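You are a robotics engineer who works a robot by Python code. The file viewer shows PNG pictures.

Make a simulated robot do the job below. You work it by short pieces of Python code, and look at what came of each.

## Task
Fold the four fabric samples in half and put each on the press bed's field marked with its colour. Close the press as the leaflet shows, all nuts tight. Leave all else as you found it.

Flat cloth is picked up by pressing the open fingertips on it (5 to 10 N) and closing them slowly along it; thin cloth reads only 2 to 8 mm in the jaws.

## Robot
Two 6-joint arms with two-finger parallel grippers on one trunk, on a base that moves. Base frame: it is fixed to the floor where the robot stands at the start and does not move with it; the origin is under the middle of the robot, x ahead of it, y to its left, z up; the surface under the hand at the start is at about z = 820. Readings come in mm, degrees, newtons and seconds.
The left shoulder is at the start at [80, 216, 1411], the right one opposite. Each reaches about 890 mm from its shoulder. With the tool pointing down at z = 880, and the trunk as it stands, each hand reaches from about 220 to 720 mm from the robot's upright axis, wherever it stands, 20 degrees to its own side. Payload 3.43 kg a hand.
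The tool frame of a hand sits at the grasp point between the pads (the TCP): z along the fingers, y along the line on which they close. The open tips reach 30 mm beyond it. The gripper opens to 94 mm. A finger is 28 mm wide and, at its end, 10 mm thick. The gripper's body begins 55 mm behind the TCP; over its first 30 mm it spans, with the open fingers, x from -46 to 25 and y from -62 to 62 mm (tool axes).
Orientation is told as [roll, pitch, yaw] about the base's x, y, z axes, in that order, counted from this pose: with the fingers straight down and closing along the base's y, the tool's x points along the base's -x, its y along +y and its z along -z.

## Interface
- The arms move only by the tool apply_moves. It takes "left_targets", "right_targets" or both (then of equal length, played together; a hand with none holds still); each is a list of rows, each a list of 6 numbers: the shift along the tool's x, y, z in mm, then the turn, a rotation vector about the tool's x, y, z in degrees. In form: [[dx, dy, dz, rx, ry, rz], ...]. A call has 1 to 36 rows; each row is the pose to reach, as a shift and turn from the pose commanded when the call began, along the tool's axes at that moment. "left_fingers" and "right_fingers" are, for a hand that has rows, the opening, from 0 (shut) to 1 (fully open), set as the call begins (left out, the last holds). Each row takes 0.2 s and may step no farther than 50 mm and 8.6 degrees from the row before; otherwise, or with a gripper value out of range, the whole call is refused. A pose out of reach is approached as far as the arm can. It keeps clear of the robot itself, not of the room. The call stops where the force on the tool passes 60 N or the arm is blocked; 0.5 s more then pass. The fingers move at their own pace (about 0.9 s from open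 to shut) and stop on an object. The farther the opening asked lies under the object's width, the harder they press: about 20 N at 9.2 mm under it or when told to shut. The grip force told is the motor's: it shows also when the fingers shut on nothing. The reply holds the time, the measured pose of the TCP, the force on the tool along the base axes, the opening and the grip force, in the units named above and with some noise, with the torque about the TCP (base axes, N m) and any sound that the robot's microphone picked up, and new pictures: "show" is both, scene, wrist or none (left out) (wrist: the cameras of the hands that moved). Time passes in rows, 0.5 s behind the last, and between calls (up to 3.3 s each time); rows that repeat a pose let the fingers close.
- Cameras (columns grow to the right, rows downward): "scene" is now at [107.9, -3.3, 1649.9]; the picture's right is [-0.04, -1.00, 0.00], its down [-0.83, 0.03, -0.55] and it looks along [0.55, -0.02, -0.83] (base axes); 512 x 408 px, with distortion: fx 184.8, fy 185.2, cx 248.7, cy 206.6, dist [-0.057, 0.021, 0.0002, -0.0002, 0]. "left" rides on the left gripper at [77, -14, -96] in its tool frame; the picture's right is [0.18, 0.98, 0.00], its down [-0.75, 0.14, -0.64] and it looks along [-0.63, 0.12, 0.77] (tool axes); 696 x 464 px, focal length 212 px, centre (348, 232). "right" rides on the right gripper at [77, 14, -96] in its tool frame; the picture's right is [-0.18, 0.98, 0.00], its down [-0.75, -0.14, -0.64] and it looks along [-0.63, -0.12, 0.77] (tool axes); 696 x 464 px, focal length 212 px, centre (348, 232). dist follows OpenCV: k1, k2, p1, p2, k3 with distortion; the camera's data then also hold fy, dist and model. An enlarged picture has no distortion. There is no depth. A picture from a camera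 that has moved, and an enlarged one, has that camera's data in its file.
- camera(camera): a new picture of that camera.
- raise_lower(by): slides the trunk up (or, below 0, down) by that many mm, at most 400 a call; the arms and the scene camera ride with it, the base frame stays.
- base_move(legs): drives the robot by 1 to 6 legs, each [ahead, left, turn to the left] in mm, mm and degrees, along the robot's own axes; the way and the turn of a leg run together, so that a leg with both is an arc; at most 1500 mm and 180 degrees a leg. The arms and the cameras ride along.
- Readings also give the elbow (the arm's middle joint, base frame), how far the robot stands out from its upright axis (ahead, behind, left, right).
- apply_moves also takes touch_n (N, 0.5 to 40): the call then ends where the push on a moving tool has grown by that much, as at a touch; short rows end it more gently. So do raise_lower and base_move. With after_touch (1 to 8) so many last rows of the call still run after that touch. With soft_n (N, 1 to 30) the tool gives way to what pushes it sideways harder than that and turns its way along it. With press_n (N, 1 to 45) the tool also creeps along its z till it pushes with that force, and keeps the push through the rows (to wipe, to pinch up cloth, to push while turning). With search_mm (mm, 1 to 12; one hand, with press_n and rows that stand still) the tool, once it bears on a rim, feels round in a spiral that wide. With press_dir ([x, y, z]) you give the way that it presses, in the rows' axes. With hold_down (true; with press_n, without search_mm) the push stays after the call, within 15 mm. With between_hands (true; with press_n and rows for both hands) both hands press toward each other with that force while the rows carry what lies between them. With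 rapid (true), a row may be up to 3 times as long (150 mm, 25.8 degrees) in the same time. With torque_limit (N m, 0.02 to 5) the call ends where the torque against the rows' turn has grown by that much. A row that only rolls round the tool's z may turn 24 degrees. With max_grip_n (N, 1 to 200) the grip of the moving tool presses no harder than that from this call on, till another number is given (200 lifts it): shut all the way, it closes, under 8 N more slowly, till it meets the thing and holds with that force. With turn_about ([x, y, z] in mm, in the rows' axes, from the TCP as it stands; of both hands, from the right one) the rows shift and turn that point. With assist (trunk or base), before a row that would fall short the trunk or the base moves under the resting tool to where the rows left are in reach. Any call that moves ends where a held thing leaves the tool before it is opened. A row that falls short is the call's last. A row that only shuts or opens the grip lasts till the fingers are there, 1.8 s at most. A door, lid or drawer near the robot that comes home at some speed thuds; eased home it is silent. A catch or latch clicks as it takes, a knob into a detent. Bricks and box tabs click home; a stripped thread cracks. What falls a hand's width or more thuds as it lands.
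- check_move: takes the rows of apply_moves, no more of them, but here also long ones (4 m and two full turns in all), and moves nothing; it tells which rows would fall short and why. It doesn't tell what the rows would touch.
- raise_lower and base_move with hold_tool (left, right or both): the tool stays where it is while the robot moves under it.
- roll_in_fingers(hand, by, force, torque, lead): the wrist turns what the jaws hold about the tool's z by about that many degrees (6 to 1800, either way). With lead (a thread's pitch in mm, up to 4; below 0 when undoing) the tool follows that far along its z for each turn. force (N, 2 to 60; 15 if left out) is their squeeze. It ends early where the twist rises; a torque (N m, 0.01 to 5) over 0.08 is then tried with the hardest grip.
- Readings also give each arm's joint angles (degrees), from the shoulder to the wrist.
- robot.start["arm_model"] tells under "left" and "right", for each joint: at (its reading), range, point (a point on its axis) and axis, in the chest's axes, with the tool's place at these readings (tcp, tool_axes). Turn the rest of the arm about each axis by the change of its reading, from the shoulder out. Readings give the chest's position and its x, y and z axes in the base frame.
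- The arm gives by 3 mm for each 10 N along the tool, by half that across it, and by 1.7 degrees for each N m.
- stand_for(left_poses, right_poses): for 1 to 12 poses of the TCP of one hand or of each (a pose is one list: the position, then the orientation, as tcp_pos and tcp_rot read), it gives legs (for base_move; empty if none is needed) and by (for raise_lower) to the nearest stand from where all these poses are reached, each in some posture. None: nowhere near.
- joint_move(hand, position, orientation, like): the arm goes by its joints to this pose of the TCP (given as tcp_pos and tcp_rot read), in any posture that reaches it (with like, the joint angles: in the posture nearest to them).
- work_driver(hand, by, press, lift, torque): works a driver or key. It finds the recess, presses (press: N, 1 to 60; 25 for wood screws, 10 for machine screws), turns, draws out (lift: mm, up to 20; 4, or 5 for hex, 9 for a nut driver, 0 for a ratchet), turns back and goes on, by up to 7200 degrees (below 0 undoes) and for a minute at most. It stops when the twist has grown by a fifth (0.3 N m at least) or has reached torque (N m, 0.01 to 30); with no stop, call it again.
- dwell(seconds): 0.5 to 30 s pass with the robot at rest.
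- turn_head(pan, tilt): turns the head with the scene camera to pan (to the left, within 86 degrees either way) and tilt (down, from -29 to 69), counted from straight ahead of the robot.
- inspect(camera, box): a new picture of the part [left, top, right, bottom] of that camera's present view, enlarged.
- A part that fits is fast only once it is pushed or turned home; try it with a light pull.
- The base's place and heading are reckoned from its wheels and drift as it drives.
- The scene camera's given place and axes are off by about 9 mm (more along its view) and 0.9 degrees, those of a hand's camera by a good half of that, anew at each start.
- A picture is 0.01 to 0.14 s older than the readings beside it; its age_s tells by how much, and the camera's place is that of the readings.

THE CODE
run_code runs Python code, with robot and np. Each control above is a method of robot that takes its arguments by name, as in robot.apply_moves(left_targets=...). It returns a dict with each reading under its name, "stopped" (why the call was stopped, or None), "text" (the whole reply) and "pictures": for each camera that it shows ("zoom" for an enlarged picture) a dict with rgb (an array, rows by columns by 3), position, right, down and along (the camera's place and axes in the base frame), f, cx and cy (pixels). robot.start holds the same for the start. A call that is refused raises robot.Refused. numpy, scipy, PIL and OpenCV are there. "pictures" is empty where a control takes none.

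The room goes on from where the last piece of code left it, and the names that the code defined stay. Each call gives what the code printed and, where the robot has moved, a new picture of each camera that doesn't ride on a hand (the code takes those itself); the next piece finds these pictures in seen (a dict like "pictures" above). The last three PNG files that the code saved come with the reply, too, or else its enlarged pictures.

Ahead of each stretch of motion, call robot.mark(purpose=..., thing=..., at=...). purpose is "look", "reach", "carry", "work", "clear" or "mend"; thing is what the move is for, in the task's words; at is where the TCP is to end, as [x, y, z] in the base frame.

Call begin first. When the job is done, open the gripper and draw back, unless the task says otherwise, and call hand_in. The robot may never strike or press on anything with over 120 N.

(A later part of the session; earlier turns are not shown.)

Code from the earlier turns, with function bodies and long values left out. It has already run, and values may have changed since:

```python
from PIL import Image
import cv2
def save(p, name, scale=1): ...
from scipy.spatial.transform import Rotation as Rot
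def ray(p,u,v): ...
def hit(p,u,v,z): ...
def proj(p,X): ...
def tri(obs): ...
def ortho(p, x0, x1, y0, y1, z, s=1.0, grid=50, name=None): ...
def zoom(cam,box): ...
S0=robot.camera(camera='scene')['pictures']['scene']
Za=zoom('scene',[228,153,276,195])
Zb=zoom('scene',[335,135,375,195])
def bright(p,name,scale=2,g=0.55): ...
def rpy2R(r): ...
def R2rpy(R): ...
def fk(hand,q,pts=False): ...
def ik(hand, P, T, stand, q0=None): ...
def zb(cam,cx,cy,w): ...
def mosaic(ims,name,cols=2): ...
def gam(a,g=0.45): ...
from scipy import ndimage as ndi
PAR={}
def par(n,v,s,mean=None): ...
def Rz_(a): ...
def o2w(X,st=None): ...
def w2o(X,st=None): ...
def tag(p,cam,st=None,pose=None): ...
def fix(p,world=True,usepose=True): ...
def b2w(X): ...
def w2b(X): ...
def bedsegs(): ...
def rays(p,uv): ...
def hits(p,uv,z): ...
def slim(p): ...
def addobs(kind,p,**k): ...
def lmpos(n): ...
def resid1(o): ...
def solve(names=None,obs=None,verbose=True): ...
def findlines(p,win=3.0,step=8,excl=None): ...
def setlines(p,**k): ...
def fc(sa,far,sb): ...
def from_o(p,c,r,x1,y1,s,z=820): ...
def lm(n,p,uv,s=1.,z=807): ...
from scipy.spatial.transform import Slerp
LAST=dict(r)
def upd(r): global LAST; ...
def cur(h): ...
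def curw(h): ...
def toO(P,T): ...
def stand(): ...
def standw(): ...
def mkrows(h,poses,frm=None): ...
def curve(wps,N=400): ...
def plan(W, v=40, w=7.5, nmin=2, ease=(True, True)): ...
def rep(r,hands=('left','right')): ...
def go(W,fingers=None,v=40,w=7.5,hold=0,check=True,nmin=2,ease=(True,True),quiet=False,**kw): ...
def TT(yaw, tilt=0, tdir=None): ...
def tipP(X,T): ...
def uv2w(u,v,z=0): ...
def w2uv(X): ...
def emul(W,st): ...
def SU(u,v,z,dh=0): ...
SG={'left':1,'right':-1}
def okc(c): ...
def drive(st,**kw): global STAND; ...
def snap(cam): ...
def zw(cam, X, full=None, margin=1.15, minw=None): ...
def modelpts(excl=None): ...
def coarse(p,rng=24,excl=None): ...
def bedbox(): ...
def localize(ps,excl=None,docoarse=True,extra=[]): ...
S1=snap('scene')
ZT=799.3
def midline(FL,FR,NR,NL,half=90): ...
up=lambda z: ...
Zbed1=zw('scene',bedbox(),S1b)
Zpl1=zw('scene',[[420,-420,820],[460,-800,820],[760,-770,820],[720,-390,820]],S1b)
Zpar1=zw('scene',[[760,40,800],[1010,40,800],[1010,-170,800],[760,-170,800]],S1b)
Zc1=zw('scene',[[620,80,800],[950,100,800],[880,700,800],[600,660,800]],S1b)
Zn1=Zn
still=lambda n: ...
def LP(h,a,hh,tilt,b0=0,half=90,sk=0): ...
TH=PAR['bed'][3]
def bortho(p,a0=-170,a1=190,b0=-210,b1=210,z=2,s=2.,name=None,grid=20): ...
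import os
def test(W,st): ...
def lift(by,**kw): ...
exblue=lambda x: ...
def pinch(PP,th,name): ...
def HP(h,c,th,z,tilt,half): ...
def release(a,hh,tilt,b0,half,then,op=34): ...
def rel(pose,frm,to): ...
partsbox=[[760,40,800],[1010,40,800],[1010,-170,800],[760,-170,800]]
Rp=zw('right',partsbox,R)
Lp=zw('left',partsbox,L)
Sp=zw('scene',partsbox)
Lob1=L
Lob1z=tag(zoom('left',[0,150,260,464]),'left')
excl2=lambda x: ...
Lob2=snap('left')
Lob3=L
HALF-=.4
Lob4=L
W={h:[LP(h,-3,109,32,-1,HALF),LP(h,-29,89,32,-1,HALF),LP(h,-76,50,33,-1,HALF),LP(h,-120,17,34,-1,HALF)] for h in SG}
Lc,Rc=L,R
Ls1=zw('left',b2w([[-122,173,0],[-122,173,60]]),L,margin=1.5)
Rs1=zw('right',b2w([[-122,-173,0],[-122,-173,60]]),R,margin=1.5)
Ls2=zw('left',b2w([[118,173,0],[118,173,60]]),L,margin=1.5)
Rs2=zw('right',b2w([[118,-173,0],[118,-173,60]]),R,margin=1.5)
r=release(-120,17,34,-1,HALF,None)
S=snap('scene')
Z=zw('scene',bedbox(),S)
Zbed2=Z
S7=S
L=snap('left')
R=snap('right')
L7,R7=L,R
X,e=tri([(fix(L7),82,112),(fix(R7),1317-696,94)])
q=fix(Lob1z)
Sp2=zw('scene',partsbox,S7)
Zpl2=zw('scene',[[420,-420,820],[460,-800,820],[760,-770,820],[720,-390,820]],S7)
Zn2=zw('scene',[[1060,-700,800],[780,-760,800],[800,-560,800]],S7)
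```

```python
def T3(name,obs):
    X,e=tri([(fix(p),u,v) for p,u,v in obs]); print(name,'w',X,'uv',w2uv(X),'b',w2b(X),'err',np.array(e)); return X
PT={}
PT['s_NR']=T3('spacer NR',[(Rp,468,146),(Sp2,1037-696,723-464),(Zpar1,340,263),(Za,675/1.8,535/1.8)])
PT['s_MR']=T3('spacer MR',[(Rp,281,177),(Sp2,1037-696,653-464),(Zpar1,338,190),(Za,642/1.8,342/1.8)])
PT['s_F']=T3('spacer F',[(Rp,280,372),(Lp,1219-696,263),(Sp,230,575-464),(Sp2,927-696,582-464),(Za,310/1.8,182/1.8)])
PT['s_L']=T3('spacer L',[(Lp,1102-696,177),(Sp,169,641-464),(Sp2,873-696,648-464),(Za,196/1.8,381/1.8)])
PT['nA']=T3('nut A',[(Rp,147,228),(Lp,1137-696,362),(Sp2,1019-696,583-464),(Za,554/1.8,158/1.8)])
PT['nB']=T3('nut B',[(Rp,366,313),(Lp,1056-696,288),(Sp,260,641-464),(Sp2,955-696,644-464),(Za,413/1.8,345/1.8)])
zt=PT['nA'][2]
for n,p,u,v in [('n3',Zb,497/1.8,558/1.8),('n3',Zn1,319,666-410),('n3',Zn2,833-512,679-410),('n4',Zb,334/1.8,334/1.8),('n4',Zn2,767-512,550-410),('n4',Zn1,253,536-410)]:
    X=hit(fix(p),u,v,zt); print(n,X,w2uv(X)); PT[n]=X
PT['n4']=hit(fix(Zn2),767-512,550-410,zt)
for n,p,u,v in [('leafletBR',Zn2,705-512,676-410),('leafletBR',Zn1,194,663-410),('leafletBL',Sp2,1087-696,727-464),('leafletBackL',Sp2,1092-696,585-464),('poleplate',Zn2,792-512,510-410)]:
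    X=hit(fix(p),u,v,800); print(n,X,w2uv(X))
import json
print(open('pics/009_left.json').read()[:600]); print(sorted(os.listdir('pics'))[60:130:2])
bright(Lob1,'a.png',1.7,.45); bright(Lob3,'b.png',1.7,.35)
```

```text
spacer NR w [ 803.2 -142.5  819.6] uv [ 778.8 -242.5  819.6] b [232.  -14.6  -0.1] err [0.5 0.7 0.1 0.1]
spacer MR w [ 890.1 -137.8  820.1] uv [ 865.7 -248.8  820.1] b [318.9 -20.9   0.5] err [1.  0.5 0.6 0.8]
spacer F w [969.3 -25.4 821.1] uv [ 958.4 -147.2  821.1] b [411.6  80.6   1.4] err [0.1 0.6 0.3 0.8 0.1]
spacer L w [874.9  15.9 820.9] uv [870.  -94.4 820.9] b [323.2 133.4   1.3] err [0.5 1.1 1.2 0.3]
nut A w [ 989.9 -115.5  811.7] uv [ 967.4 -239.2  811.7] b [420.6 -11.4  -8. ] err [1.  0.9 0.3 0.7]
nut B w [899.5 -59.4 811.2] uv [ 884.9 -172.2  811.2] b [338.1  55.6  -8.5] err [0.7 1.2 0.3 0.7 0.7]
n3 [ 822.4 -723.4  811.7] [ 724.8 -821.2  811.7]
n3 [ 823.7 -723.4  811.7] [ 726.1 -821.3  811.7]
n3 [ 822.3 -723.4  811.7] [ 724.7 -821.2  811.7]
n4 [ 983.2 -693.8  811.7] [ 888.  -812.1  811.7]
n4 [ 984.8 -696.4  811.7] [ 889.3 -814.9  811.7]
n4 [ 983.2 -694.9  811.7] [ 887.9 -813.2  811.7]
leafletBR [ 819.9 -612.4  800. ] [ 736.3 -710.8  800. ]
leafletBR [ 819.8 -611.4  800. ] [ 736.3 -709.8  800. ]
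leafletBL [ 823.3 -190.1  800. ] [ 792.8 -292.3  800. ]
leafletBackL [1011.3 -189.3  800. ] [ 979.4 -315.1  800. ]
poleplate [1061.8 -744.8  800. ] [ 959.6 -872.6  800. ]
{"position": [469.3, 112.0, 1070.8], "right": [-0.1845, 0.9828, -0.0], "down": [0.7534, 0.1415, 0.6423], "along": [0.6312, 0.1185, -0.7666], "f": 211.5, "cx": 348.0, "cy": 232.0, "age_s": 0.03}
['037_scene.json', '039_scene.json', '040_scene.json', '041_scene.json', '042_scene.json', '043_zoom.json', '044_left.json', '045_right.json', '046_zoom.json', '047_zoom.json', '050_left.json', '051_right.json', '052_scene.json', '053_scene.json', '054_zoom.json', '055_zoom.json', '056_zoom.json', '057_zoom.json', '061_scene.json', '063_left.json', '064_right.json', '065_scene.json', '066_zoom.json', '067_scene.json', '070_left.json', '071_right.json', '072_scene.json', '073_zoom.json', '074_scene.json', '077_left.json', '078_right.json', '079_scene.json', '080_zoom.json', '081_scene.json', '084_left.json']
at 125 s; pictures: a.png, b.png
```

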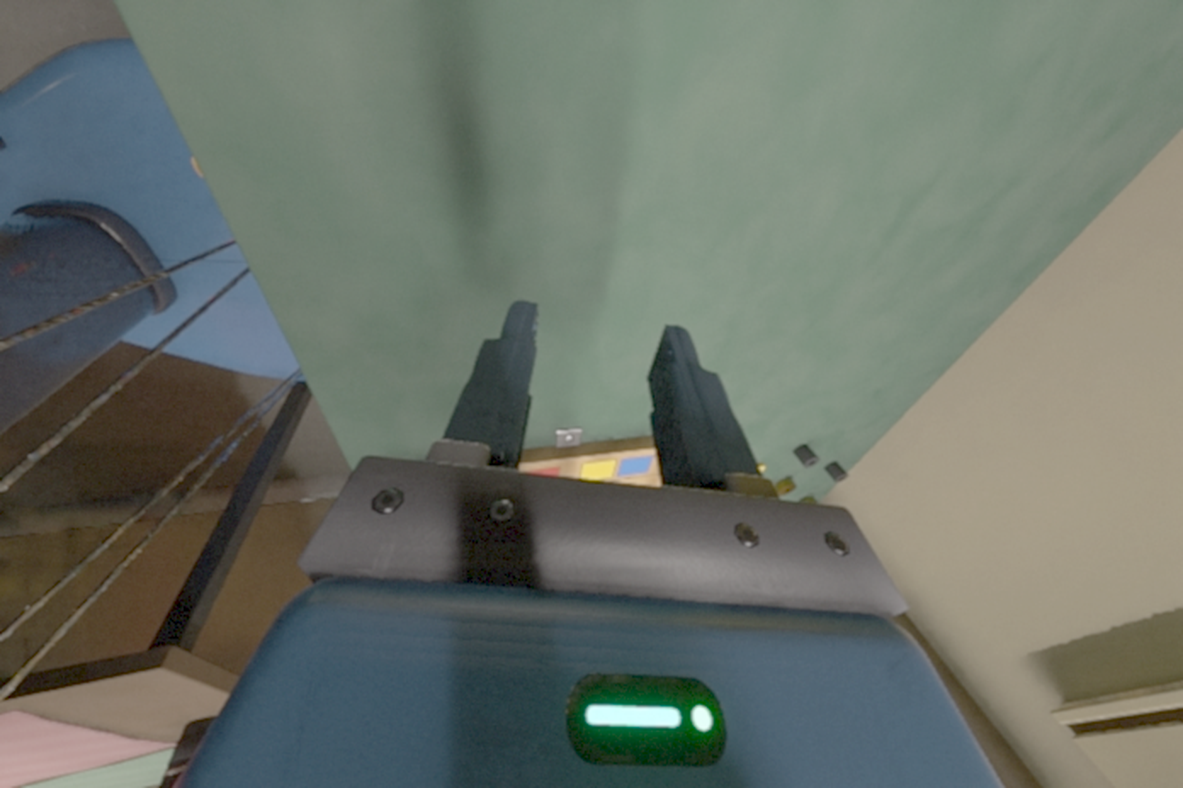

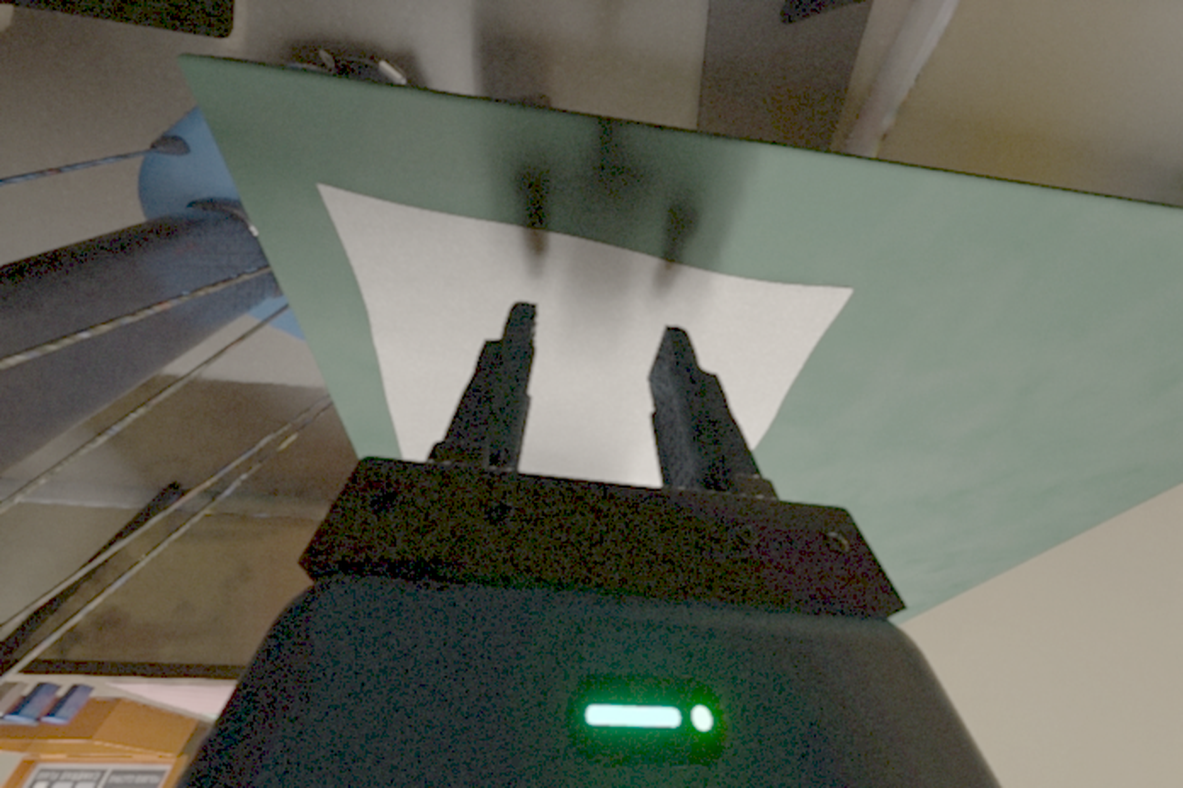

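```python
def relrobot(X,su): return w2uv(X)-np.array([su[0],su[1],0])
su1=w2uv(o2w([20.2,-74,0],Lob1['st'])-(o2w([0,0,0],'s3')*0)); 
print(Lob1['st'],Lob3['st'],Lob2['st'])
su1=(10.7-1,-76+1); su3=(1.4+5,301.8-1)
q=fix(Lob1); print('cam',relrobot(q['position'],su1))
for uv in [(15,212),(60,203),(110,215),(150,255),(175,295),(160,310),(130,40),(60,55),(0,92),(120,342),(295,378)]:
    print(uv,relrobot(hit(q,uv[0]/1.7,uv[1]/1.7,275),su1))
def az(q,uv,su):
    c=relrobot(q['position'],su); d=w2uv(ray(q,uv[0]/1.7,uv[1]/1.7)); n=np.array([-d[1],d[0]])/np.hypot(d[0],d[1]); t=-(c[:2]@d[:2])/(d[:2]@d[:2])
    return n.round(3).tolist(),round(float(n@c[:2]),1),round(float(c[2]+t*d[2]))
for uv in [(120,342),(0,435)]: print('col',az(q,uv,su1))
for uv in [(235,243),(0,345),(248,270),(0,490),(300,372),(0,635),(0,700)]: print('wire',uv,az(q,uv,su1))
q=fix(Lob3); print('cam',relrobot(q['position'],su3))
for uv in [(190,222),(0,268),(245,310),(0,470)]: print('col',az(q,uv,su3))
for uv in [(170,145),(140,190),(190,110),(300,335)]: print(uv,relrobot(hit(q,uv[0]/1.7,uv[1]/1.7,275),su3))
su7=w2uv([*standw()[:2],0])
q=fix(R7)
for uv in [(1317,94),(1222,203),(1213,205),(1228,243),(1300,255),(1390,250),(1235,125),(1275,75),(1330,35),(1390,5),(1281,220)]: print('R7',uv,relrobot(hit(q,uv[0]-696,uv[1],265),su7))
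for uv in [(1268,73),(1335,8)]: print('wheel',uv,relrobot(hit(q,uv[0]-696,uv[1],100),su7))
q=fix(L7)
for uv in [(95,0),(135,100),(125,145),(75,165),(0,163)]: print('L7',uv,relrobot(hit(q,*uv,250),su7))
for uv in [(140,112),(128,152)]: print('wheel',uv,relrobot(hit(q,*uv,100),su7))
for uv in [(65,168),(5,330),(20,230)]: print('leg',uv,w2uv(hit(q,*uv,0)))
```

```text
s5 s6 s6
cam [ 470.9  312.8 1027.1]
(15, 212) [-184.1   68.6  275. ]
(60, 203) [-125.6   84.5  275. ]
(110, 215) [-77.2  71.  275. ]
(150, 255) [-61.   10.5 275. ]
(175, 295) [-63.4 -60.6 275. ]
(160, 310) [-99.2 -90.  275. ]
(130, 40) [ 61.6 283.3 275. ]
(60, 55) [-18.4 258.8 275. ]
(0, 92) [-102.2  213.5  275. ]
(120, 342) [-190.7 -155.3  275. ]
(295, 378) [  49.6 -257.2  275. ]
col ([0.578, -0.816], 16.6, 503)
col ([0.576, -0.817], 15.8, 667)
wire (235, 243) ([0.564, -0.826], 7.1, 163)
wire (0, 345) ([0.496, -0.869], -38.3, 579)
wire (248, 270) ([0.623, -0.782], 48.8, 214)
wire (0, 490) ([0.618, -0.786], 45.1, 717)
wire (300, 372) ([0.806, -0.591], 194.7, 446)
wire (0, 635) ([0.705, -0.71], 109.9, 833)
wire (0, 700) ([0.735, -0.678], 133.8, 877)
cam [501.  310.5 975.3]
col ([0.361, -0.933], -108.7, 436)
col ([0.342, -0.94], -120.3, 637)
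col ([0.544, -0.839], 11.7, 472)
col ([0.548, -0.837], 14.5, 774)
(170, 145) [-163.6  160.   275. ]
(140, 190) [-255.1   84.1  275. ]
(190, 110) [-105.5  211.7  275. ]
(300, 335) [ -95.4 -185.4  275. ]
R7 (1317, 94) [ 146.5 -160.9  265. ]
R7 (1222, 203) [222.2 119.5 265. ]
R7 (1213, 205) [241.5 130.9 265. ]
R7 (1228, 243) [164.3 268.4 265. ]
R7 (1300, 255) [  1.5 256.8 265. ]
R7 (1390, 250) [-120.5  186.1  265. ]
R7 (1235, 125) [ 259.2 -104.2  265. ]
R7 (1275, 75) [ 223.3 -201.7  265. ]
R7 (1330, 35) [ 170.8 -255.   265. ]
R7 (1390, 5) [ 119.1 -281.7  265. ]
R7 (1281, 220) [ 82.3 148.2 265. ]
wheel (1268, 73) [ 218.7 -180.2  100. ]
wheel (1335, 8) [ 151.9 -284.8  100. ]
L7 (95, 0) [238.6  22.4 250. ]
L7 (135, 100) [ 237.1 -138.3  250. ]
L7 (125, 145) [ 182.8 -239.3  250. ]
L7 (75, 165) [  80.  -281.9  250. ]
L7 (0, 163) [ -19.3 -267.9  250. ]
wheel (140, 112) [ 223.1 -202.7  100. ]
wheel (128, 152) [ 156.6 -315.2  100. ]
leg (65, 168) [ -14.4 -475.8    0. ]
leg (5, 330) [ -458.6 -1109.3     0. ]
leg (20, 230) [-200.4 -671.3    0. ]
at 125 s; pictures: none, as the robot has not moved
```

```python
def plane(p,su,a,b):
    q=fix(p); c=relrobot(q['position'],su); n=np.cross(w2uv(ray(q,*a)),w2uv(ray(q,*b))); n/=np.linalg.norm(n); return n,n@c
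def line2(p1,p2):
    out=[]
    for z in (265,600,790,1000,1200):
        A=np.array([p1[0][:2],p2[0][:2]]); out.append(np.linalg.solve(A,[p1[1]-p1[0][2]*z,p2[1]-p2[0][2]*z]).round())
    return out
f17=lambda *a: np.array(a)/1.7
A1L=[plane(Lob1,su1,f17(235,243),f17(0,345)),plane(Lob1,su1,f17(248,270),f17(0,490))]
A2L=[plane(Lob1,su1,f17(300,372),f17(0,635)),plane(Lob1,su1,f17(300,376),f17(0,700))]
bright(R7,'a.png',1.7,.4)
A1R=[plane(R7,su7,(526,203),(1335-696,464)),plane(R7,su7,(526,203),(1375-696,464))]
A2R=[plane(R7,su7,(621,94),(695,135)),plane(R7,su7,(621,94),(695,151))]
for n,(a,b) in dict(A1=(A1L,A1R),A2=(A2L,A2R)).items():
    for i in (0,1):
        for j in (0,1): print(n,i,j,line2(a[i],b[j]))
for P in ([983,-695,835],[823,-723,835]):
    print(robot.stand_for(right_poses=[[float(x) for x in w2o(P)]+[0,0,0]])['text'])
```

```text
A1 0 0 [array([228., 110.]), array([145., 111.]), array([ 97., 112.]), array([ 45., 113.]), array([ -5., 114.])]
A1 0 1 [array([229., 110.]), array([126., 103.]), array([68., 99.]), array([ 3., 94.]), array([-58.,  90.])]
A1 1 0 [array([225., 114.]), array([168.,  73.]), array([135.,  49.]), array([99., 23.]), array([65., -2.])]
A1 1 1 [array([226., 115.]), array([155.,  63.]), array([115.,  33.]), array([71.,  1.]), array([ 29., -30.])]
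A2 0 0 [array([ 155., -166.]), array([  73., -145.]), array([  27., -133.]), array([ -24., -120.]), array([ -73., -107.])]
A2 0 1 [array([ 154., -167.]), array([  87., -134.]), array([  48., -115.]), array([  6., -94.]), array([-34., -74.])]
A2 1 0 [array([ 151., -164.]), array([  91., -156.]), array([  56., -151.]), array([  18., -146.]), array([ -18., -141.])]
A2 1 1 [array([ 151., -164.]), array([ 102., -145.]), array([  74., -134.]), array([  43., -121.]), array([  13., -110.])]
legs: None
by: None
legs: [[225.0, -75.0, 0.0]]
by: -200.0
at 125 s; pictures: scene, a.png
```

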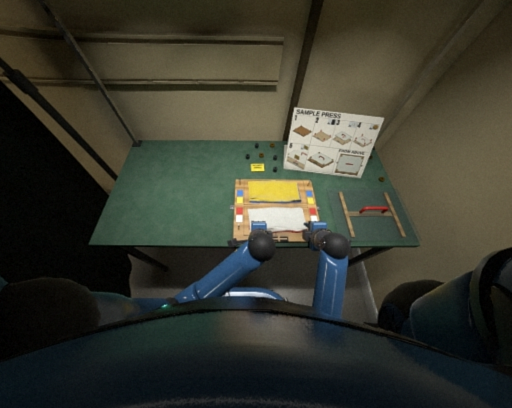

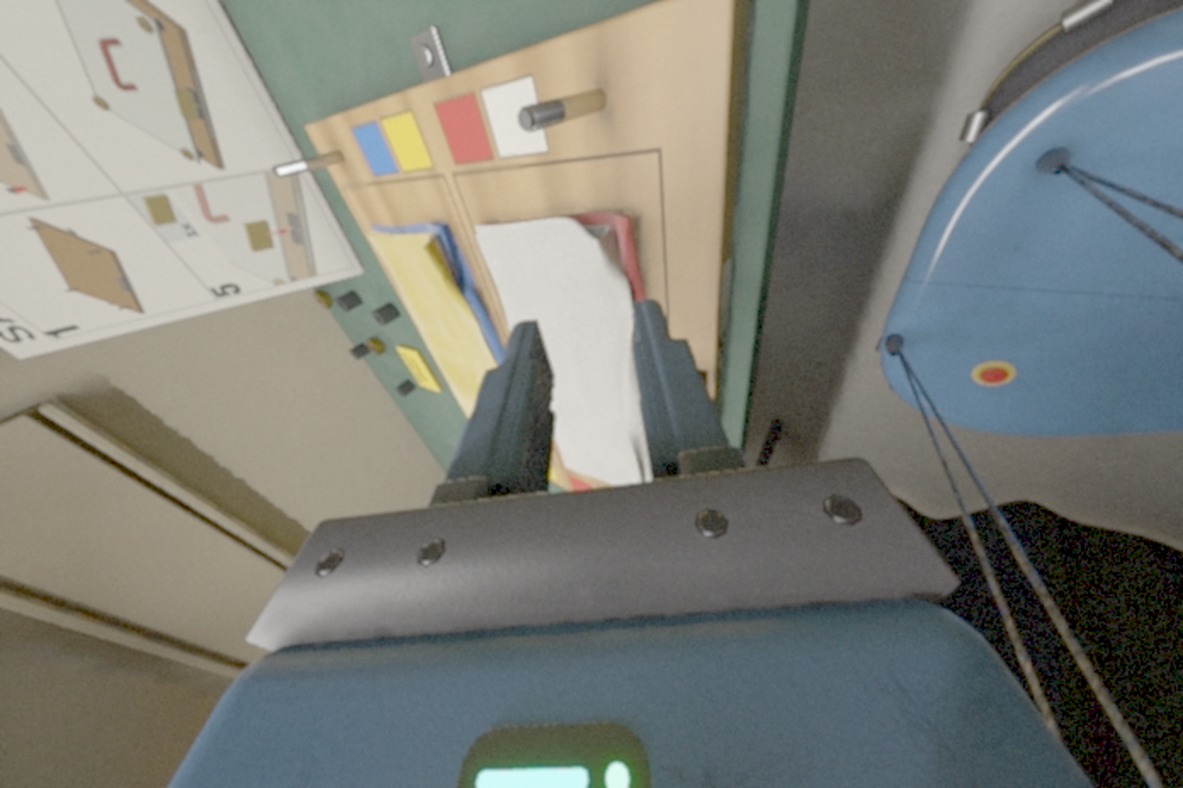

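```python
def load(n,cam,st):
    p=json.load(open('pics/%s.json'%n)); p={k:(np.array(v) if isinstance(v,list) else v) for k,v in p.items()}; p['rgb']=np.asarray(Image.open('pics/%s.png'%n).convert('RGB')); return tag(p,cam,st)
Zle=zw('scene',[[820,-180,800],[820,-620,800],[920,-180,1100],[920,-620,1100]],S7); save(Zle,'a.png',1.8)
Zle0=load('003_zoom','scene','s0') ; print(Zle0['f'],Zle0['cx'],Zle0['cy'])
Zlh=zw('left',[[820,-190,800],[1020,-190,800],[920,-190,1100]],L7,margin=1.3); bright(Zlh,'b.png',1.4,.7)
Zh=load('066_zoom','scene','s1'); save(Zh,'c.png',2)
print([ (n,round(json.load(open('pics/'+n))['f'])) for n in sorted(os.listdir('pics'))[:16] if n.endswith('json')])
```

```text
648.7 161.4 201.4
[('000_left.json', 212), ('000_right.json', 212), ('000_scene.json', 185), ('001_scene.json', 185), ('002_zoom.json', 964), ('003_zoom.json', 649), ('004_zoom.json', 523), ('005_zoom.json', 2037)]
at 125 s; pictures: a.png, b.png, c.png
```

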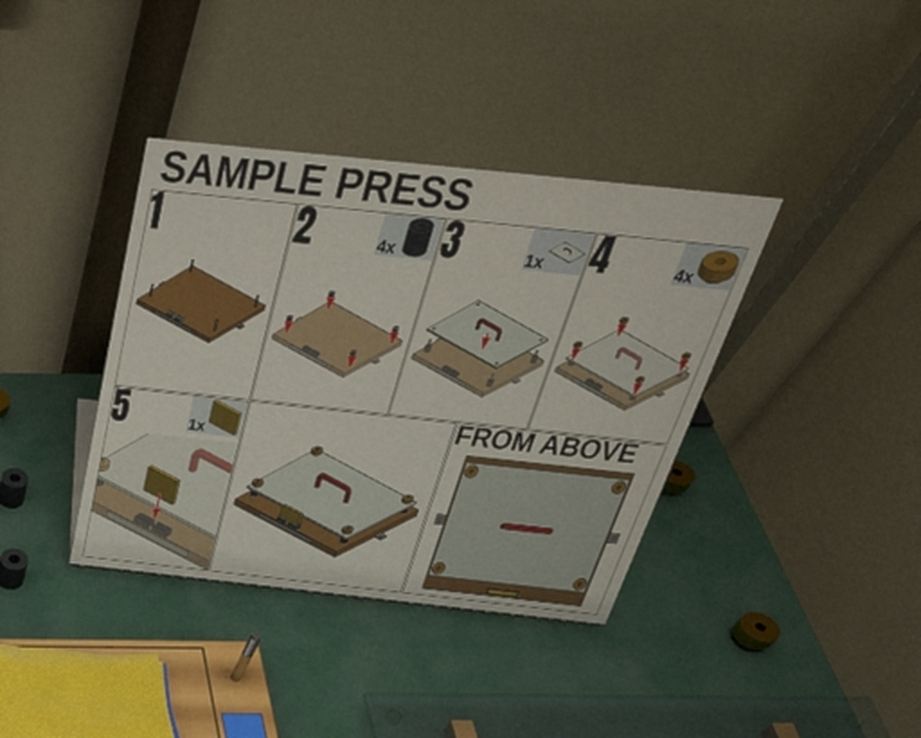

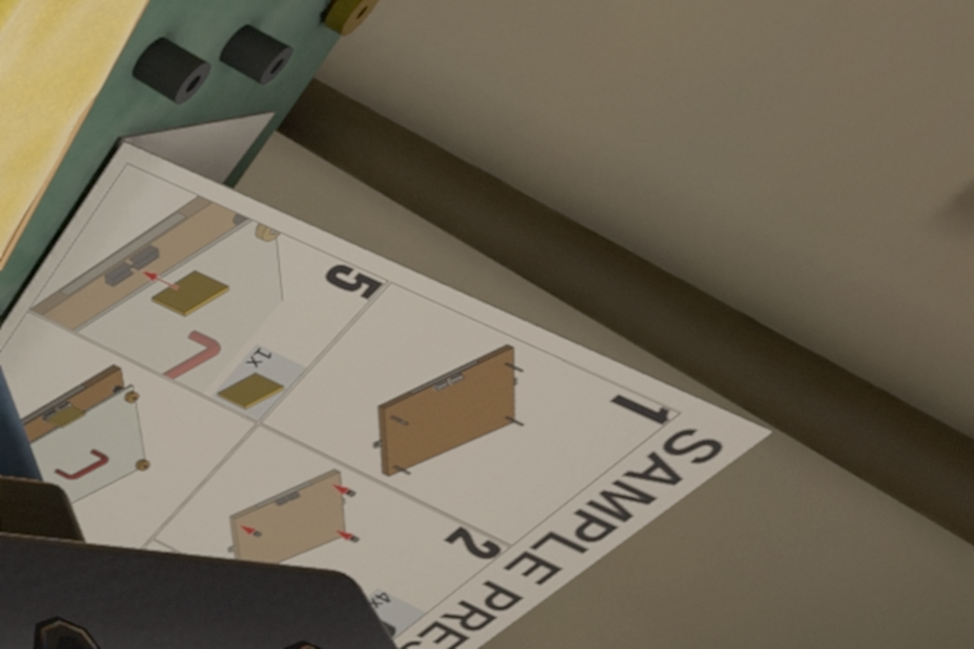

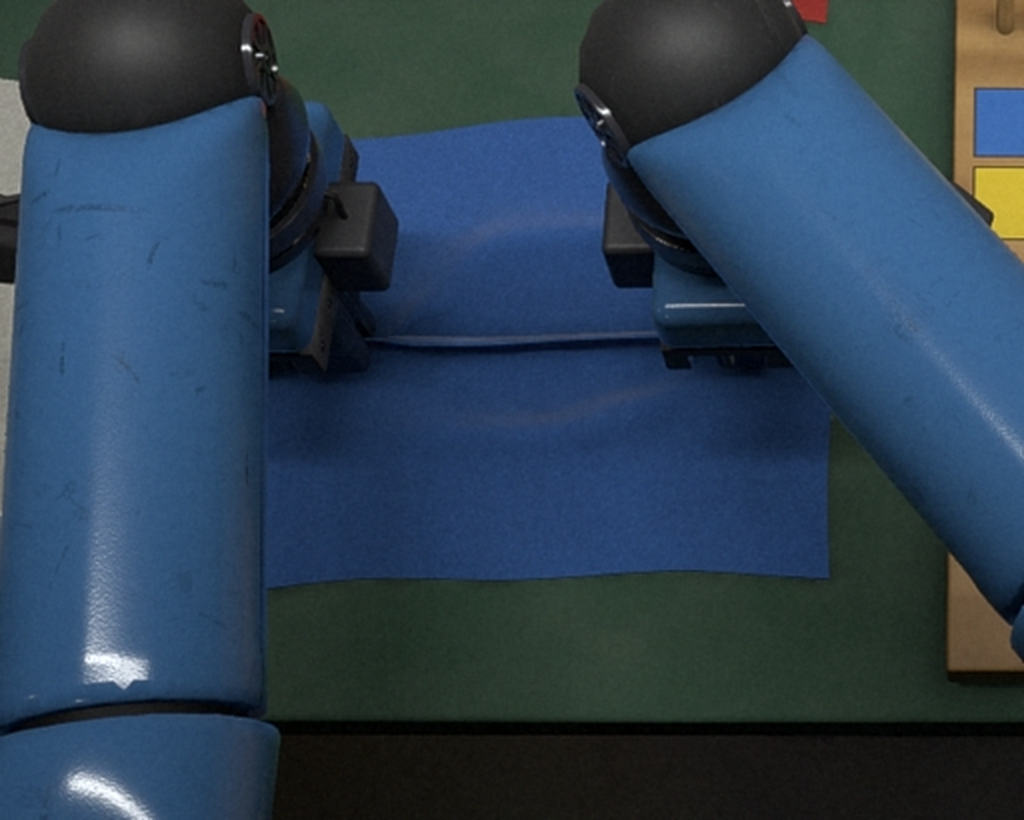

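```python
TL=T3('leaflet TL',[(Zle,148/1.8,138/1.8),(Zlh,772/1.4,431/1.4)])
d=ray(fix(Zle),784/1.8,199/1.8); o=fix(Zle)['position']; TR=o+d*(TL[2]-o[2])/d[2]; print('TR',TR)
BL=hit(fix(Zle),69/1.8,563/1.8,801); BR=hit(fix(Zle),606/1.8,624/1.8,801); print(BL,BR,np.linalg.norm(TL-BL))
q=fix(Zh); Wc=np.array([482,294.7,831.7+205]); dist=(Wc-q['position'])@q['along']; print('ball dia',245/2/q['f']*dist,'forearm',258/2/q['f']*(dist-80))
Tl=rpy2R([0.2,-0.1,-81.8]); Pl=np.array([482,294.7,831.7])
for uv,z in [((378,182),-118),((362,258),-118),((398,225),-88),((389,290),-88),((330,183),-118)]:
    print('box',Tl.T@(hit(q,uv[0]/2,uv[1]/2,831.7-z)-Pl))
for uv,z in [((320,280),-62),((358,155),-62)]: print('rail',Tl.T@(hit(q,uv[0]/2,uv[1]/2,831.7-z)-Pl))
# studs
ST={}
Zb2=Zbed2
for n,obs in dict(NL=[(Ls1,498,287),(Zb2,*proj(fix(Zb2),b2w([190-584/2,210-73/2,6]))[0])],NR=[(Rs1,215,277),(Zb2,*proj(fix(Zb2),b2w([190-582/2,210-803/2,6]))[0])]).items(): ST[n]=T3('stud '+n,obs)
for n,p,uv in [('NL',Ls1,(135,175)),('NR',Rs1,(579,176)),('FL',Ls2,(168,648-464)),('FR',Rs2,(1232-696,648-464))]: print('base',n,w2b(hit(fix(p),*uv,PAR['bed'][2])))
save(Zbed1,'a.png',2.4)
```

```text
leaflet TL w [ 971.6 -189.2 1063.2] uv [ 940.  -310.1 1063.2] b [393.2 -82.2 243.6] err [1.6 1.6]
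TR [ 966.3 -610.7 1063.2]
[ 821.9 -188.8  801. ] [ 817.9 -610.9  801. ] 301.88752645562977
ball dia 81.45520280020047 forearm 75.8341611553653
box [ -54.6    2.1 -117.9]
box [ -53.   -28.8 -118. ]
box [-55.1  -1.  -87.9]
box [-55.2 -28.1 -88. ]
box [ -37.     1.9 -117.9]
rail [-20.  -11.8 -62. ]
rail [-27.1  43.2 -61.8]
stud NL w [427.6  -2.1 872.8] uv [423.9 -55.9 872.8] b [-122.9  171.9   53.2] err [0.5 0.5]
stud NR w [ 473.5 -343.2  869.3] uv [ 426.5 -400.1  869.3] b [-120.3 -172.3   49.6] err [0.2 0.2]
base NL [-119.2  172.4    0. ]
base NR [-121.8 -172.6    0. ]
base FL [125.6 173.2   0. ]
base FR [ 123.9 -173.     0. ]
at 125 s; pictures: a.png
```

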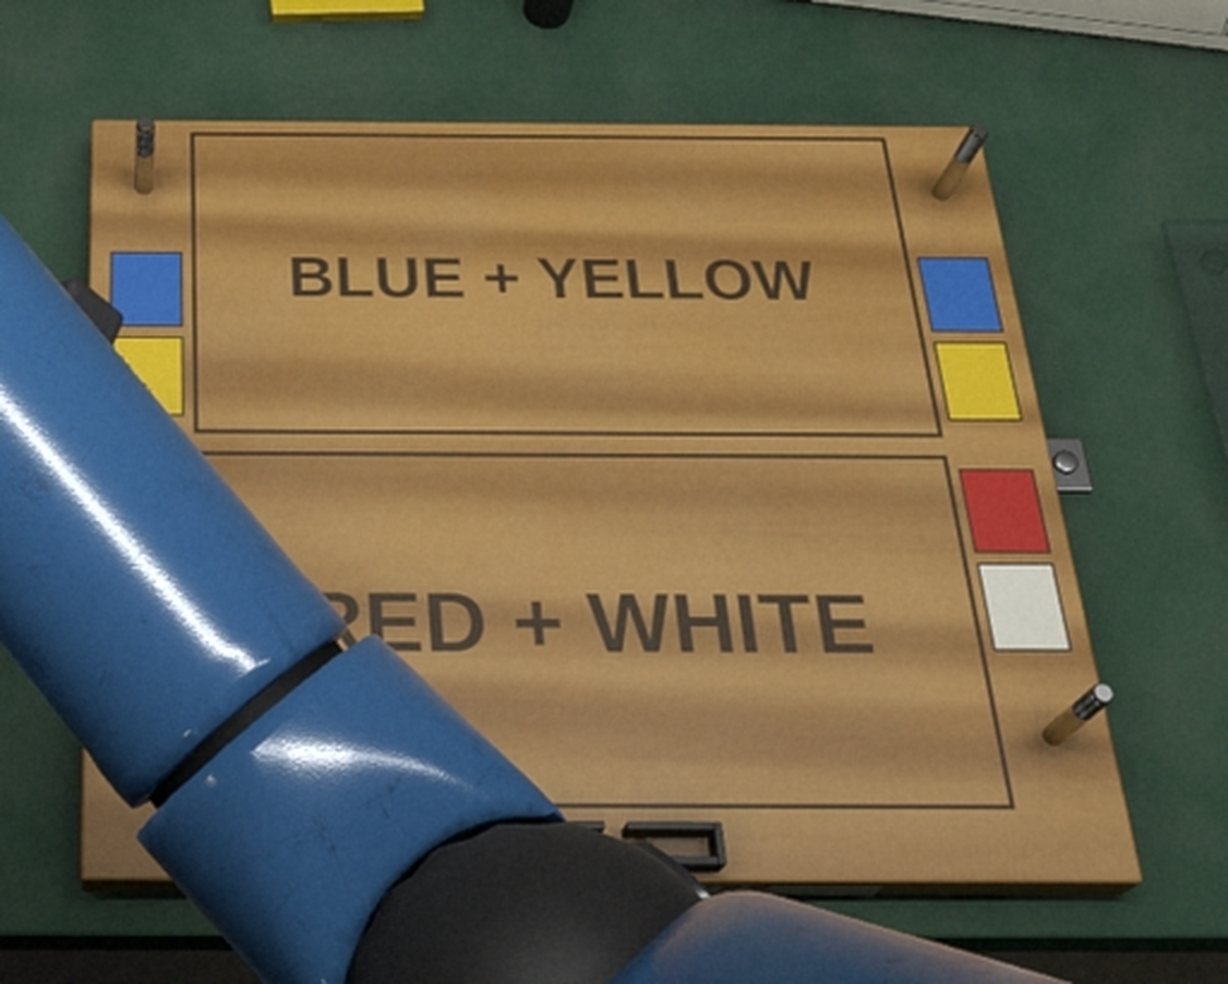

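```python
T3('strap end top',[(S0,258,72),(S7,282,37),(S1,291,62)]);T3('strap end low',[(S0,255,108),(S7,280,81),(S1,284,100)])
def vline(obs):
    A=[];b=[]
    for p,u,v in obs:
        q=fix(p); d=ray(q,u,v); n=np.array([-d[1],d[0]])/np.hypot(d[0],d[1]); A.append(n); b.append(n@q['position'][:2])
    x=np.linalg.lstsq(np.array(A),np.array(b),rcond=None)[0]; return x,w2uv([*x,0])
print('tent pole',vline([(Zle,100/1.8,340/1.8),(Zlh,300/1.4,112/1.4)]),vline([(Zle,160/1.8,30/1.8),(Zlh,900/1.4,462/1.4)]))
print('left pole',w2uv(hit(fix(Zc1),103,100,803)))
def boxpts(x0,x1,y0,y1,z0,z1,st=12):
    g=[np.linspace(a,b,max(2,int(abs(b-a)/st)+1)) for a,b in((x0,x1),(y0,y1),(z0,z1))]
    return np.stack(np.meshgrid(*g),-1).reshape(-1,3)
def handpts(h,op):
    s=SG[h]; o=op/2
    F=np.vstack([boxpts(-14,14,sg*o,sg*(o+10),10,30,7) for sg in(1,-1)]+[boxpts(-14,14,sg*o,sg*(o+17),-55,10) for sg in(1,-1)])
    B=np.vstack([boxpts(-25,25,-62,62,-85,-55),boxpts(-30,30,-55,55,-120,-70),boxpts(-56,-30,-30,30,-125,-62),boxpts(62,108,-14*s-20,-14*s+20,-128,-82)])
    return F,B
from scipy.spatial import cKDTree
leaf=np.array([BL+(BR-BL)*a+(TL-BL)*b for a in np.linspace(0,1,85) for b in np.linspace(0,1,61)])
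STUD={n:b2w([a,b,0]) for n,(a,b) in dict(FL=(121.5,172.3),FR=(121.5,-172.3),NL=(-121.5,172.3),NR=(-121.5,-172.3)).items()}
OB={'leaf':leaf,'studs':np.vstack([p+boxpts(-4,4,-4,4,0,52,4) for p in STUD.values()]),
    'poleR':np.array([1083,-711,0])+boxpts(-15,15,-15,15,800,1500,10),
    'handle':np.vstack([uv2w(535,-690)+boxpts(-8,8,-65,65,830,895,8)]),
    'bed':b2w(boxpts(-175,153,-193,193,0,0,8)),'cloth':b2w(boxpts(-135,140,-130,135,20,20,8))}
for n in ('s_NR','s_MR','s_F','s_L'): OB[n]=PT[n]+boxpts(-10,10,-10,10,-20,0,5)
for n in ('nA','nB','n3','n4'): OB[n]=PT[n]+boxpts(-15,15,-15,15,-10,0,5)
KD={n:cKDTree(v) for n,v in OB.items()}
def armpts(h,q,st):
    P,T,o=fk(h,q,True); Rb=Rz_(st[2]); c=np.array([st[0],st[1],st[3]]); f=lambda x:Rb@x+c
    P=f(P);T=Rb@T; sh,el,wr=f(o[1]),f(o[3]),f(o[5])
    seg=lambda a,b,r,n:np.c_[np.linspace(a,b,n),np.full(n,r)]
    return P,T,np.vstack([seg(sh,el,58,12),seg(el,wr,44,18),seg(wr,P-110*T[:,2],42,6)])
def clear(h,q,st,op,skip=()):
    P,T,C=armpts(h,q,st); F,B=handpts(h,op); F=F@T.T+P; B=B@T.T+P; out={}
    for n,k in KD.items():
        if n in skip: continue
        out[n]=min((k.query(C[:,:3])[0]-C[:,3]).min(),k.query(B)[0].min(),k.query(F)[0].min())
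    A=np.vstack([C,np.c_[B,np.zeros(len(B))]]); U=A[:,:3]@Rz_(TH); m=U[:,0]+A[:,3]>358
    out['table']=(A[m,2]-A[m,3]-ZT).min() if m.any() else 999
    out['back']=1045-(U[:,0]+A[:,3]).max()
    return out
def evalp(h,P,T,st,op=40,skip=(),q0=None,show=True,name=''):
    q,e,el=ik(h,P,T,st,q0); c=clear(h,q,st,op,skip); w=sorted(c.items(),key=lambda x:x[1])[:3]
    if show: print(name,h,q.round(),'err',round(e,1),[(a,round(b)) for a,b in w])
    return q,e,w
def TA(az,tilt,flip=0):
    # fingers swung by tilt toward table heading az; closing axis level and across; camera on the side the hand leans to (flip=180: opposite)
    return TT(TH+az+flip,tilt,TH+az)
def gp(X,T,zlow):
    # pose whose lowest fingertip corner is at height zlow, pads centred on the vertical axis through X about 9 mm above it
    s=abs(T[2,0]); tip=np.array([X[0],X[1],zlow+13.6*s]); d=T[:,2]; dh=np.array([d[0],d[1],0])
    return tipP(tip+dh*max(0,(9-13.6*s))/max(-d[2],.5)+dh*2,T)
stP=SU(200,-70,1290,-10)
for n,h,az,t in [('s_F','left',-25,28),('s_NR','right',10,28),('s_L','left',-20,25),('s_MR','right',-35,28),('s_MR','left',-40,28),('s_L','right',10,28)]:
    T=TA(az,t); P,_=gp(PT[n],T,803)
    for dz in (0,45,100): evalp(h,P+up(dz),T,stP,skip=(n,),name=n+' +%d'%dz)
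for n,h,az,t in [('FL','left',-20,28),('FR','right',-10,28)]:
    T=TA(az,t); P,_=gp(STUD[n],T,823)
    for dz in (0,70): evalp(h,P+up(dz),T,stP,op=20,skip=('studs',),name=n+' +%d'%dz)
```

```text
strap end top w [1041.5  -92.8 1299.2] uv [1021.5 -223.2 1299.2] b [474.7   4.6 479.6] err [2.1 1.9 1.6]
strap end low w [1157.8 -104.  1078.8] uv [1135.5 -248.9 1078.8] b [588.7 -21.1 259.2] err [ 8.3 10.8  3.6]
tent pole (array([1188.9, -222. ]), array([1151.5, -369.9,    0. ])) (array([1054.3, -192.7]), array([1021.6, -323.9,    0. ]))
left pole [980.5 572.1 803. ]
s_F +0 left [-13.  43.   0.  48.   1. -63.  -2.] err 0.0 [('nB', 27), ('nA', 42), ('s_L', 48)]
s_F +45 left [-13.  42.   0.  57.   1. -71.  -2.] err 0.0 [('nB', 51), ('nA', 64), ('back', 66)]
s_F +100 left [-13.  44.   0.  64.   1. -80.  -2.] err 0.0 [('back', 66), ('nB', 98), ('nA', 107)]
s_NR +0 right [-15.  14.   0.  96.   3. -81.  -5.] err 0.0 [('cloth', 18), ('leaf', 21), ('bed', 38)]
s_NR +45 right [-15.  16.   0. 101.   3. -89.  -5.] err 0.0 [('leaf', 34), ('cloth', 60), ('bed', 70)]
s_NR +100 right [-15.  19.   0. 107.   3. -98.  -4.] err 0.0 [('leaf', 58), ('cloth', 64), ('bed', 83)]
s_L +0 left [-12.  24.   0.  80.  -1. -80.   2.] err 0.0 [('nB', 28), ('studs', 47), ('cloth', 47)]
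s_L +45 left [-12.  26.   0.  86.  -1. -87.   2.] err 0.0 [('nB', 54), ('studs', 67), ('cloth', 81)]
s_L +100 left [-12.  29.   0.  92.  -1. -96.   2.] err 0.0 [('nB', 101), ('studs', 108), ('s_F', 120)]
s_MR +0 right [-22.  33.   0.  66. -20. -79.  47.] err 0.0 [('leaf', 21), ('nB', 24), ('s_NR', 40)]
s_MR +45 right [-22.  34.   0.  72. -20. -86.  44.] err 0.0 [('leaf', 19), ('nB', 49), ('s_NR', 61)]
s_MR +100 right [-22.  36.   0.  79. -20. -94.  41.] err 0.0 [('leaf', 18), ('nB', 97), ('s_NR', 100)]
s_MR +0 left [-23.  35.   0.  62.   3. -69.  -7.] err 0.0 [('leaf', 22), ('nB', 24), ('s_NR', 38)]
s_MR +45 left [-23.  36.   0.  69.   3. -77.  -7.] err 0.0 [('leaf', 19), ('nB', 49), ('s_NR', 60)]
s_MR +100 left [-23.  38.   0.  75.   3. -85.  -6.] err 0.0 [('leaf', 18), ('nB', 97), ('s_NR', 98)]
s_L +0 right [-29.  34.   0.  64.  -5. -70.  10.] err 0.0 [('nB', 27), ('cloth', 39), ('bed', 43)]
s_L +45 right [-29.  35.   0.  70.  -4. -78.   9.] err 0.0 [('nB', 48), ('studs', 64), ('cloth', 72)]
s_L +100 right [-29.  37.   0.  77.  -4. -86.   9.] err 0.0 [('nB', 97), ('studs', 102), ('s_F', 113)]
FL +0 left [-20.  -7.   0. 124.  -5. -89.   9.] err 0.0 [('bed', 4), ('cloth', 14), ('table', 69)]
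FL +70 left [ -20.   -2.    0.  133.   -5. -103.    8.] err 0.0 [('cloth', 58), ('table', 70), ('bed', 73)]
FR +0 right [  5.  -1.   0. 118.   2. -89.  -4.] err 0.0 [('bed', 3), ('cloth', 12), ('table', 78)]
FR +70 right [   5.    4.    0.  125.    2. -102.   -4.] err 0.0 [('cloth', 57), ('bed', 73), ('table', 74)]
at 125 s; pictures: none, as the robot has not moved
```

```python
stP=SU(195,-70,standw()[3],-10)
G1={'left':('s_F',-25,30),'right':('s_NR',5,28)}
for h,(n,az,t) in G1.items():
    T=TA(az,t); P,_=gp(PT[n],T,803)
    for dz in (0,95): evalp(h,P+up(dz),T,stP,skip=(n,),name=n+' +%d'%dz)
def gpose(n,az,t,dz=0,zlow=803,X=None):
    T=TA(az,t); P,_=gp(PT[n] if X is None else X,T,zlow); return P+up(dz),T
def pathclear(W,op=40,skip=(),st=None,v=40):
    pl=plan(W,v); st=st or standw()
    for h in pl:
        q=np.array(LAST[h+'_joint angles']); worst={}
        for i,(P,T) in enumerate(pl[h]):
            q,e,el=ik(h,P,T,st,q)
            for n,c in clear(h,q,st,op,skip).items():
                if c<worst.get(n,(1e9,))[0]: worst[n]=(round(c),i)
        print(h,len(pl[h]),sorted(worst.items(),key=lambda x:x[1])[:4])
W={h:[rel(gpose(*G1[h],dz=95),stP,standw())] for h in SG}
pathclear(W)
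Wt={h:[gpose(*G1[h],dz=d) for d in (95,45,0,95)]+[gpose(None,-20 if h=='left' else -10,G1[h][2],d,823,STUD['FL' if h=='left' else 'FR']) for d in (70,0)] for h in SG}
print(emul(Wt,stP)['text'])
```

```text
s_F +0 left [-13.  46.   0.  30.   2. -47.  -3.] err 0.0 [('nB', 26), ('nA', 42), ('s_L', 45)]
s_F +95 left [-13.  42.   0.  56.   1. -68.  -2.] err 0.0 [('back', 70), ('nB', 94), ('nA', 102)]
s_NR +0 right [-16.  13.   0.  86.  -0. -72.   1.] err 0.0 [('cloth', 18), ('leaf', 21), ('bed', 38)]
s_NR +95 right [-16.  16.   0. 100.  -0. -88.   1.] err 0.0 [('leaf', 57), ('cloth', 98), ('bed', 103)]
left 13 [('studs', (23, 8)), ('cloth', (38, 1)), ('bed', (58, 0)), ('s_L', (126, 12))]
right 13 [('cloth', (39, 2)), ('bed', (58, 0)), ('studs', (67, 0)), ('table', (136, 3))]
every row is in reach
at 125 s; pictures: scene
```

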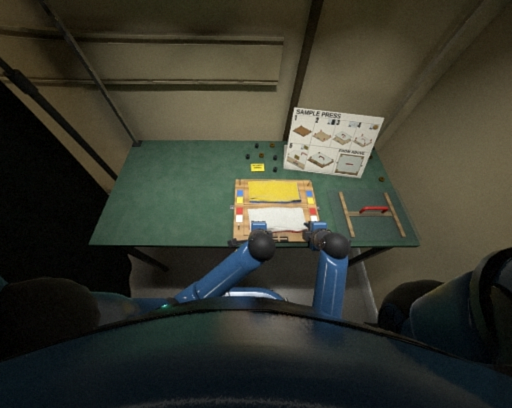

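```python
robot.mark(purpose='reach',thing='spacers (far one and near right one)',at=list(map(float,w2o(gpose(*G1['left'])[0]))))
def midpose(a,b,f,dz=0):
    return (a[0]*(1-f)+b[0]*f+up(dz),Slerp([0,1],Rot.from_matrix([a[1],b[1]]))(f).as_matrix())
W={h:[midpose(curw(h),W[h][0],.45,22),W[h][0]] for h in SG}
r=go(W,fingers={'left':42,'right':42},v=42,w=8)
r=drive(stP)
S=snap('scene'); Zs=zw('scene',bedbox(),S); L=snap('left');R=snap('right')
localize([Zs,L,R],excl=excl2)
mosaic([gam(L['rgb'],.7),gam(R['rgb'],.7)],'a.png'); bortho(Zs,name='b.png',z=3)
```

```text
left w [755.6  74.5 930.1] [ -0.2 -29.8  -7.6] F [-1.0, -1.1, 1.8] M [0.18, -0.27, 0.12] width 42.2 grip 0.0 q [-12.5, 41.7, 0.0, 56.7, 1.4, -68.5, -2.4]
right w [614.4 -77.4 933.2] [  0.2 -28.2  22.2] F [-2.6, 1.4, 0.5] M [-0.48, -0.57, -0.11] width 41.8 grip 0.1 q [-15.7, 16.0, 0.0, 100.3, -0.1, -88.0, 0.5]
  > left joints allow a turn about the tool's z of: [170.0, -170.0]
  > right joints allow a turn about the tool's z of: [170.0, -170.0]
  > stops so far: 2
left w [952.7 -14.3 931.2] [ -0.1 -29.9 -17.1] F [0.1, 0.1, 2.1] M [0.09, -0.04, 0.12] width 42.2 grip 0.0 q [-12.5, 41.6, 0.0, 56.8, 1.4, -68.6, -2.5]
right w [ 788.3 -141.2  933.7] [  0.1 -28.3  12.8] F [-1.1, 2.3, 0.7] M [-0.53, -0.06, -0.14] width 41.8 grip 0.0 q [-15.7, 16.0, 0.0, 100.3, -0.1, -88.0, 0.4]
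  > stops so far: 2
stand [ 197.8  -44.9   -2.4 1344.8] uv [190.5 -69.5   0. ] out [780.0, 410.0, 350.0, 350.0] [193.4, -45.9, -3.0]
coarse (np.float64(34.40472950816146), np.int64(0), np.int64(-1), np.float64(0.0))
lines [81, 0, 0] stand [7.51, 7.5, 0.47] rms [0.2]
at 131 s; pictures: scene, a.png, b.png
```

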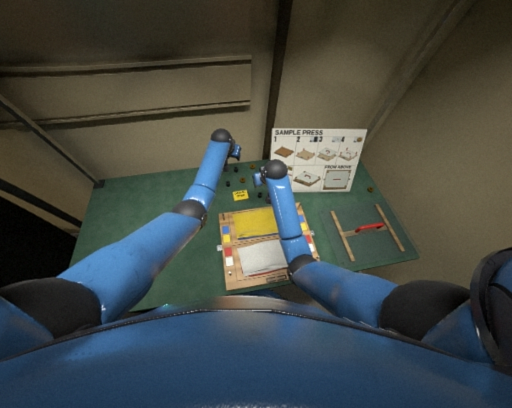

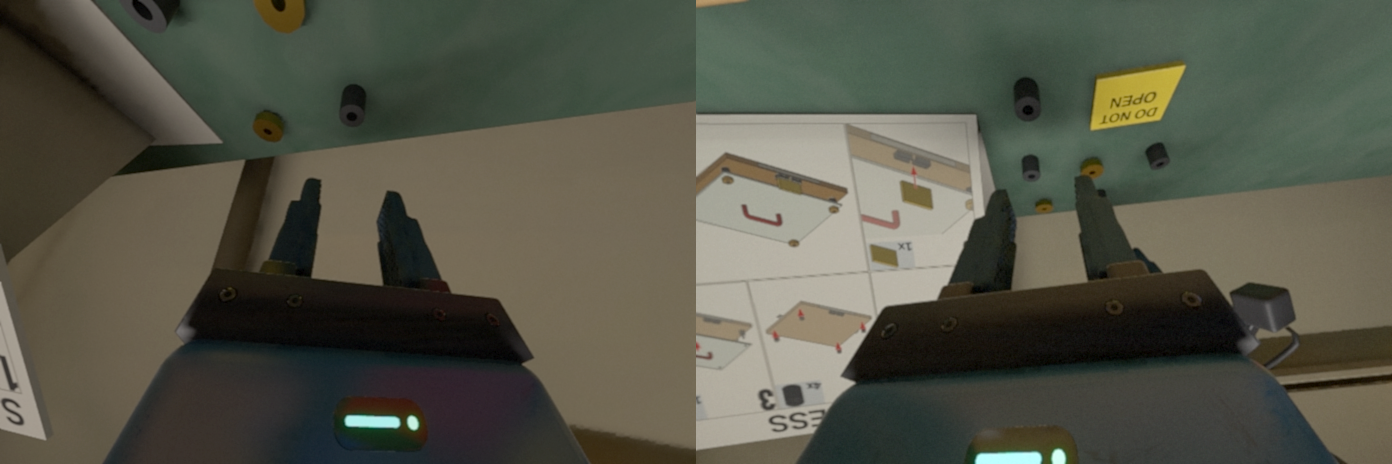

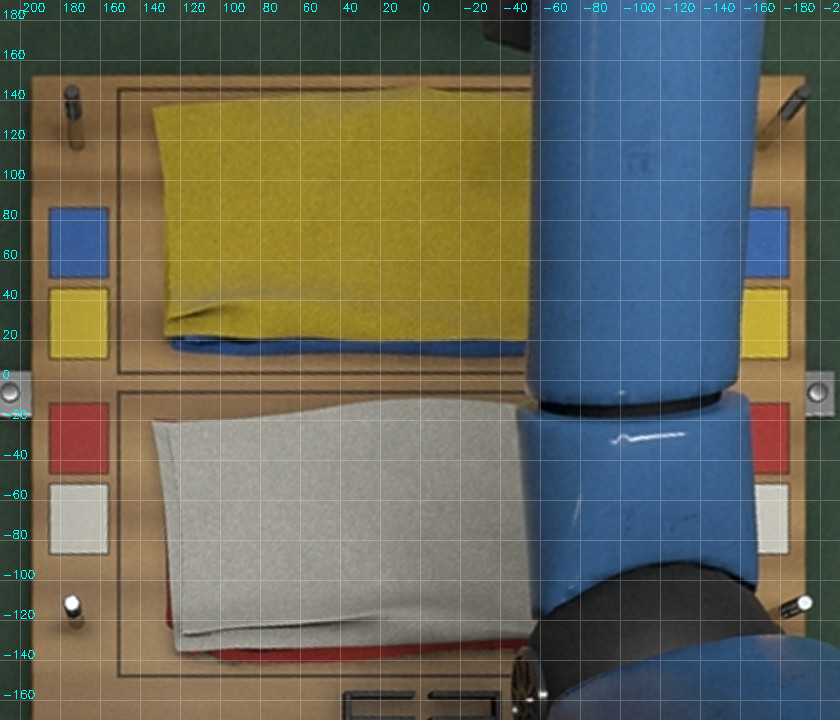

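```python
def topview(p,X,half=20,s=10):
    return ortho(fix(p),X[0]-half,X[0]+half,X[1]-half,X[1]+half,X[2],s,grid=0)
def hole(p,X,r=4.6,half=20,s=10,rs=5,dark=True):
    im=topview(p,X,half,s); g=ndi.gaussian_filter(im.astype(float).mean(2),1.5); N=g.shape[0]
    best=(-1e9,); th=np.linspace(0,2*np.pi,48,endpoint=False)
    def score(cy,cx,rr):
        cy=np.asarray(cy)[...,None]; cx=np.asarray(cx)[...,None]
        a=ndi.map_coordinates(g,[cy+(rr+.4)*s*np.sin(th),cx+(rr+.4)*s*np.cos(th)],order=1); b=ndi.map_coordinates(g,[cy+(rr-.4)*s*np.sin(th),cx+(rr-.4)*s*np.cos(th)],order=1)
        d=(a-b)/(a+b+10)*(1 if dark else -1); return (np.sign(d)*np.sqrt(np.abs(d))).mean(-1)
    cy,cx=np.mgrid[N/2-rs*s:N/2+rs*s:1,N/2-rs*s:N/2+rs*s:1]
    for rr in r*np.array([.85,.9,.95,1,1.05,1.1,1.15]):
        sc=score(cy,cx,rr); i=np.unravel_index(sc.argmax(),sc.shape)
        if sc[i]>best[0]: best=(sc[i],cy[i],cx[i],rr)
    _,y,x,rr=best; Y=np.array([X[0]+half-y/s,X[1]+half-x/s,X[2]])
    im=np.ascontiguousarray(gam(im,.6)); cv2.circle(im,(int(x),int(y)),int(rr*s),(0,255,0),1); cv2.drawMarker(im,(N//2,N//2),(255,0,0),0,12,1)
    return Y,rr,best[0],im
def look(h,X,w=22): 
    return zw(h,np.array(X)+boxpts(-w,w,-w,w,-w*.7,w*.3,100),margin=1.1)
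ims=[]
for h,(n,az,t) in G1.items():
    z=look(h,PT[n]); X=PT[n].copy(); X[2]=820.6; Y,rr,sc,im=hole(z,X); print(n,Y,Y-X,rr,round(sc,2)); ims+=[im,cv2.resize(gam(z['rgb'],.6),(600,400))]; PT[n+'_m']=Y
mosaic(ims,'a.png')
Ztag1=zw('right',[[770,-10,805],[830,-10,805],[830,-95,805],[770,-95,805]],R,margin=1.3); save(Ztag1,'b.png')
```

```text
s_F [970.9 -25.2 820.6] [1.6 0.2 0. ] 4.83 0.72
s_NR [ 802.8 -141.9  820.6] [-0.4  0.6  0. ] 4.83 0.71
at 131 s; pictures: a.png, b.png
```

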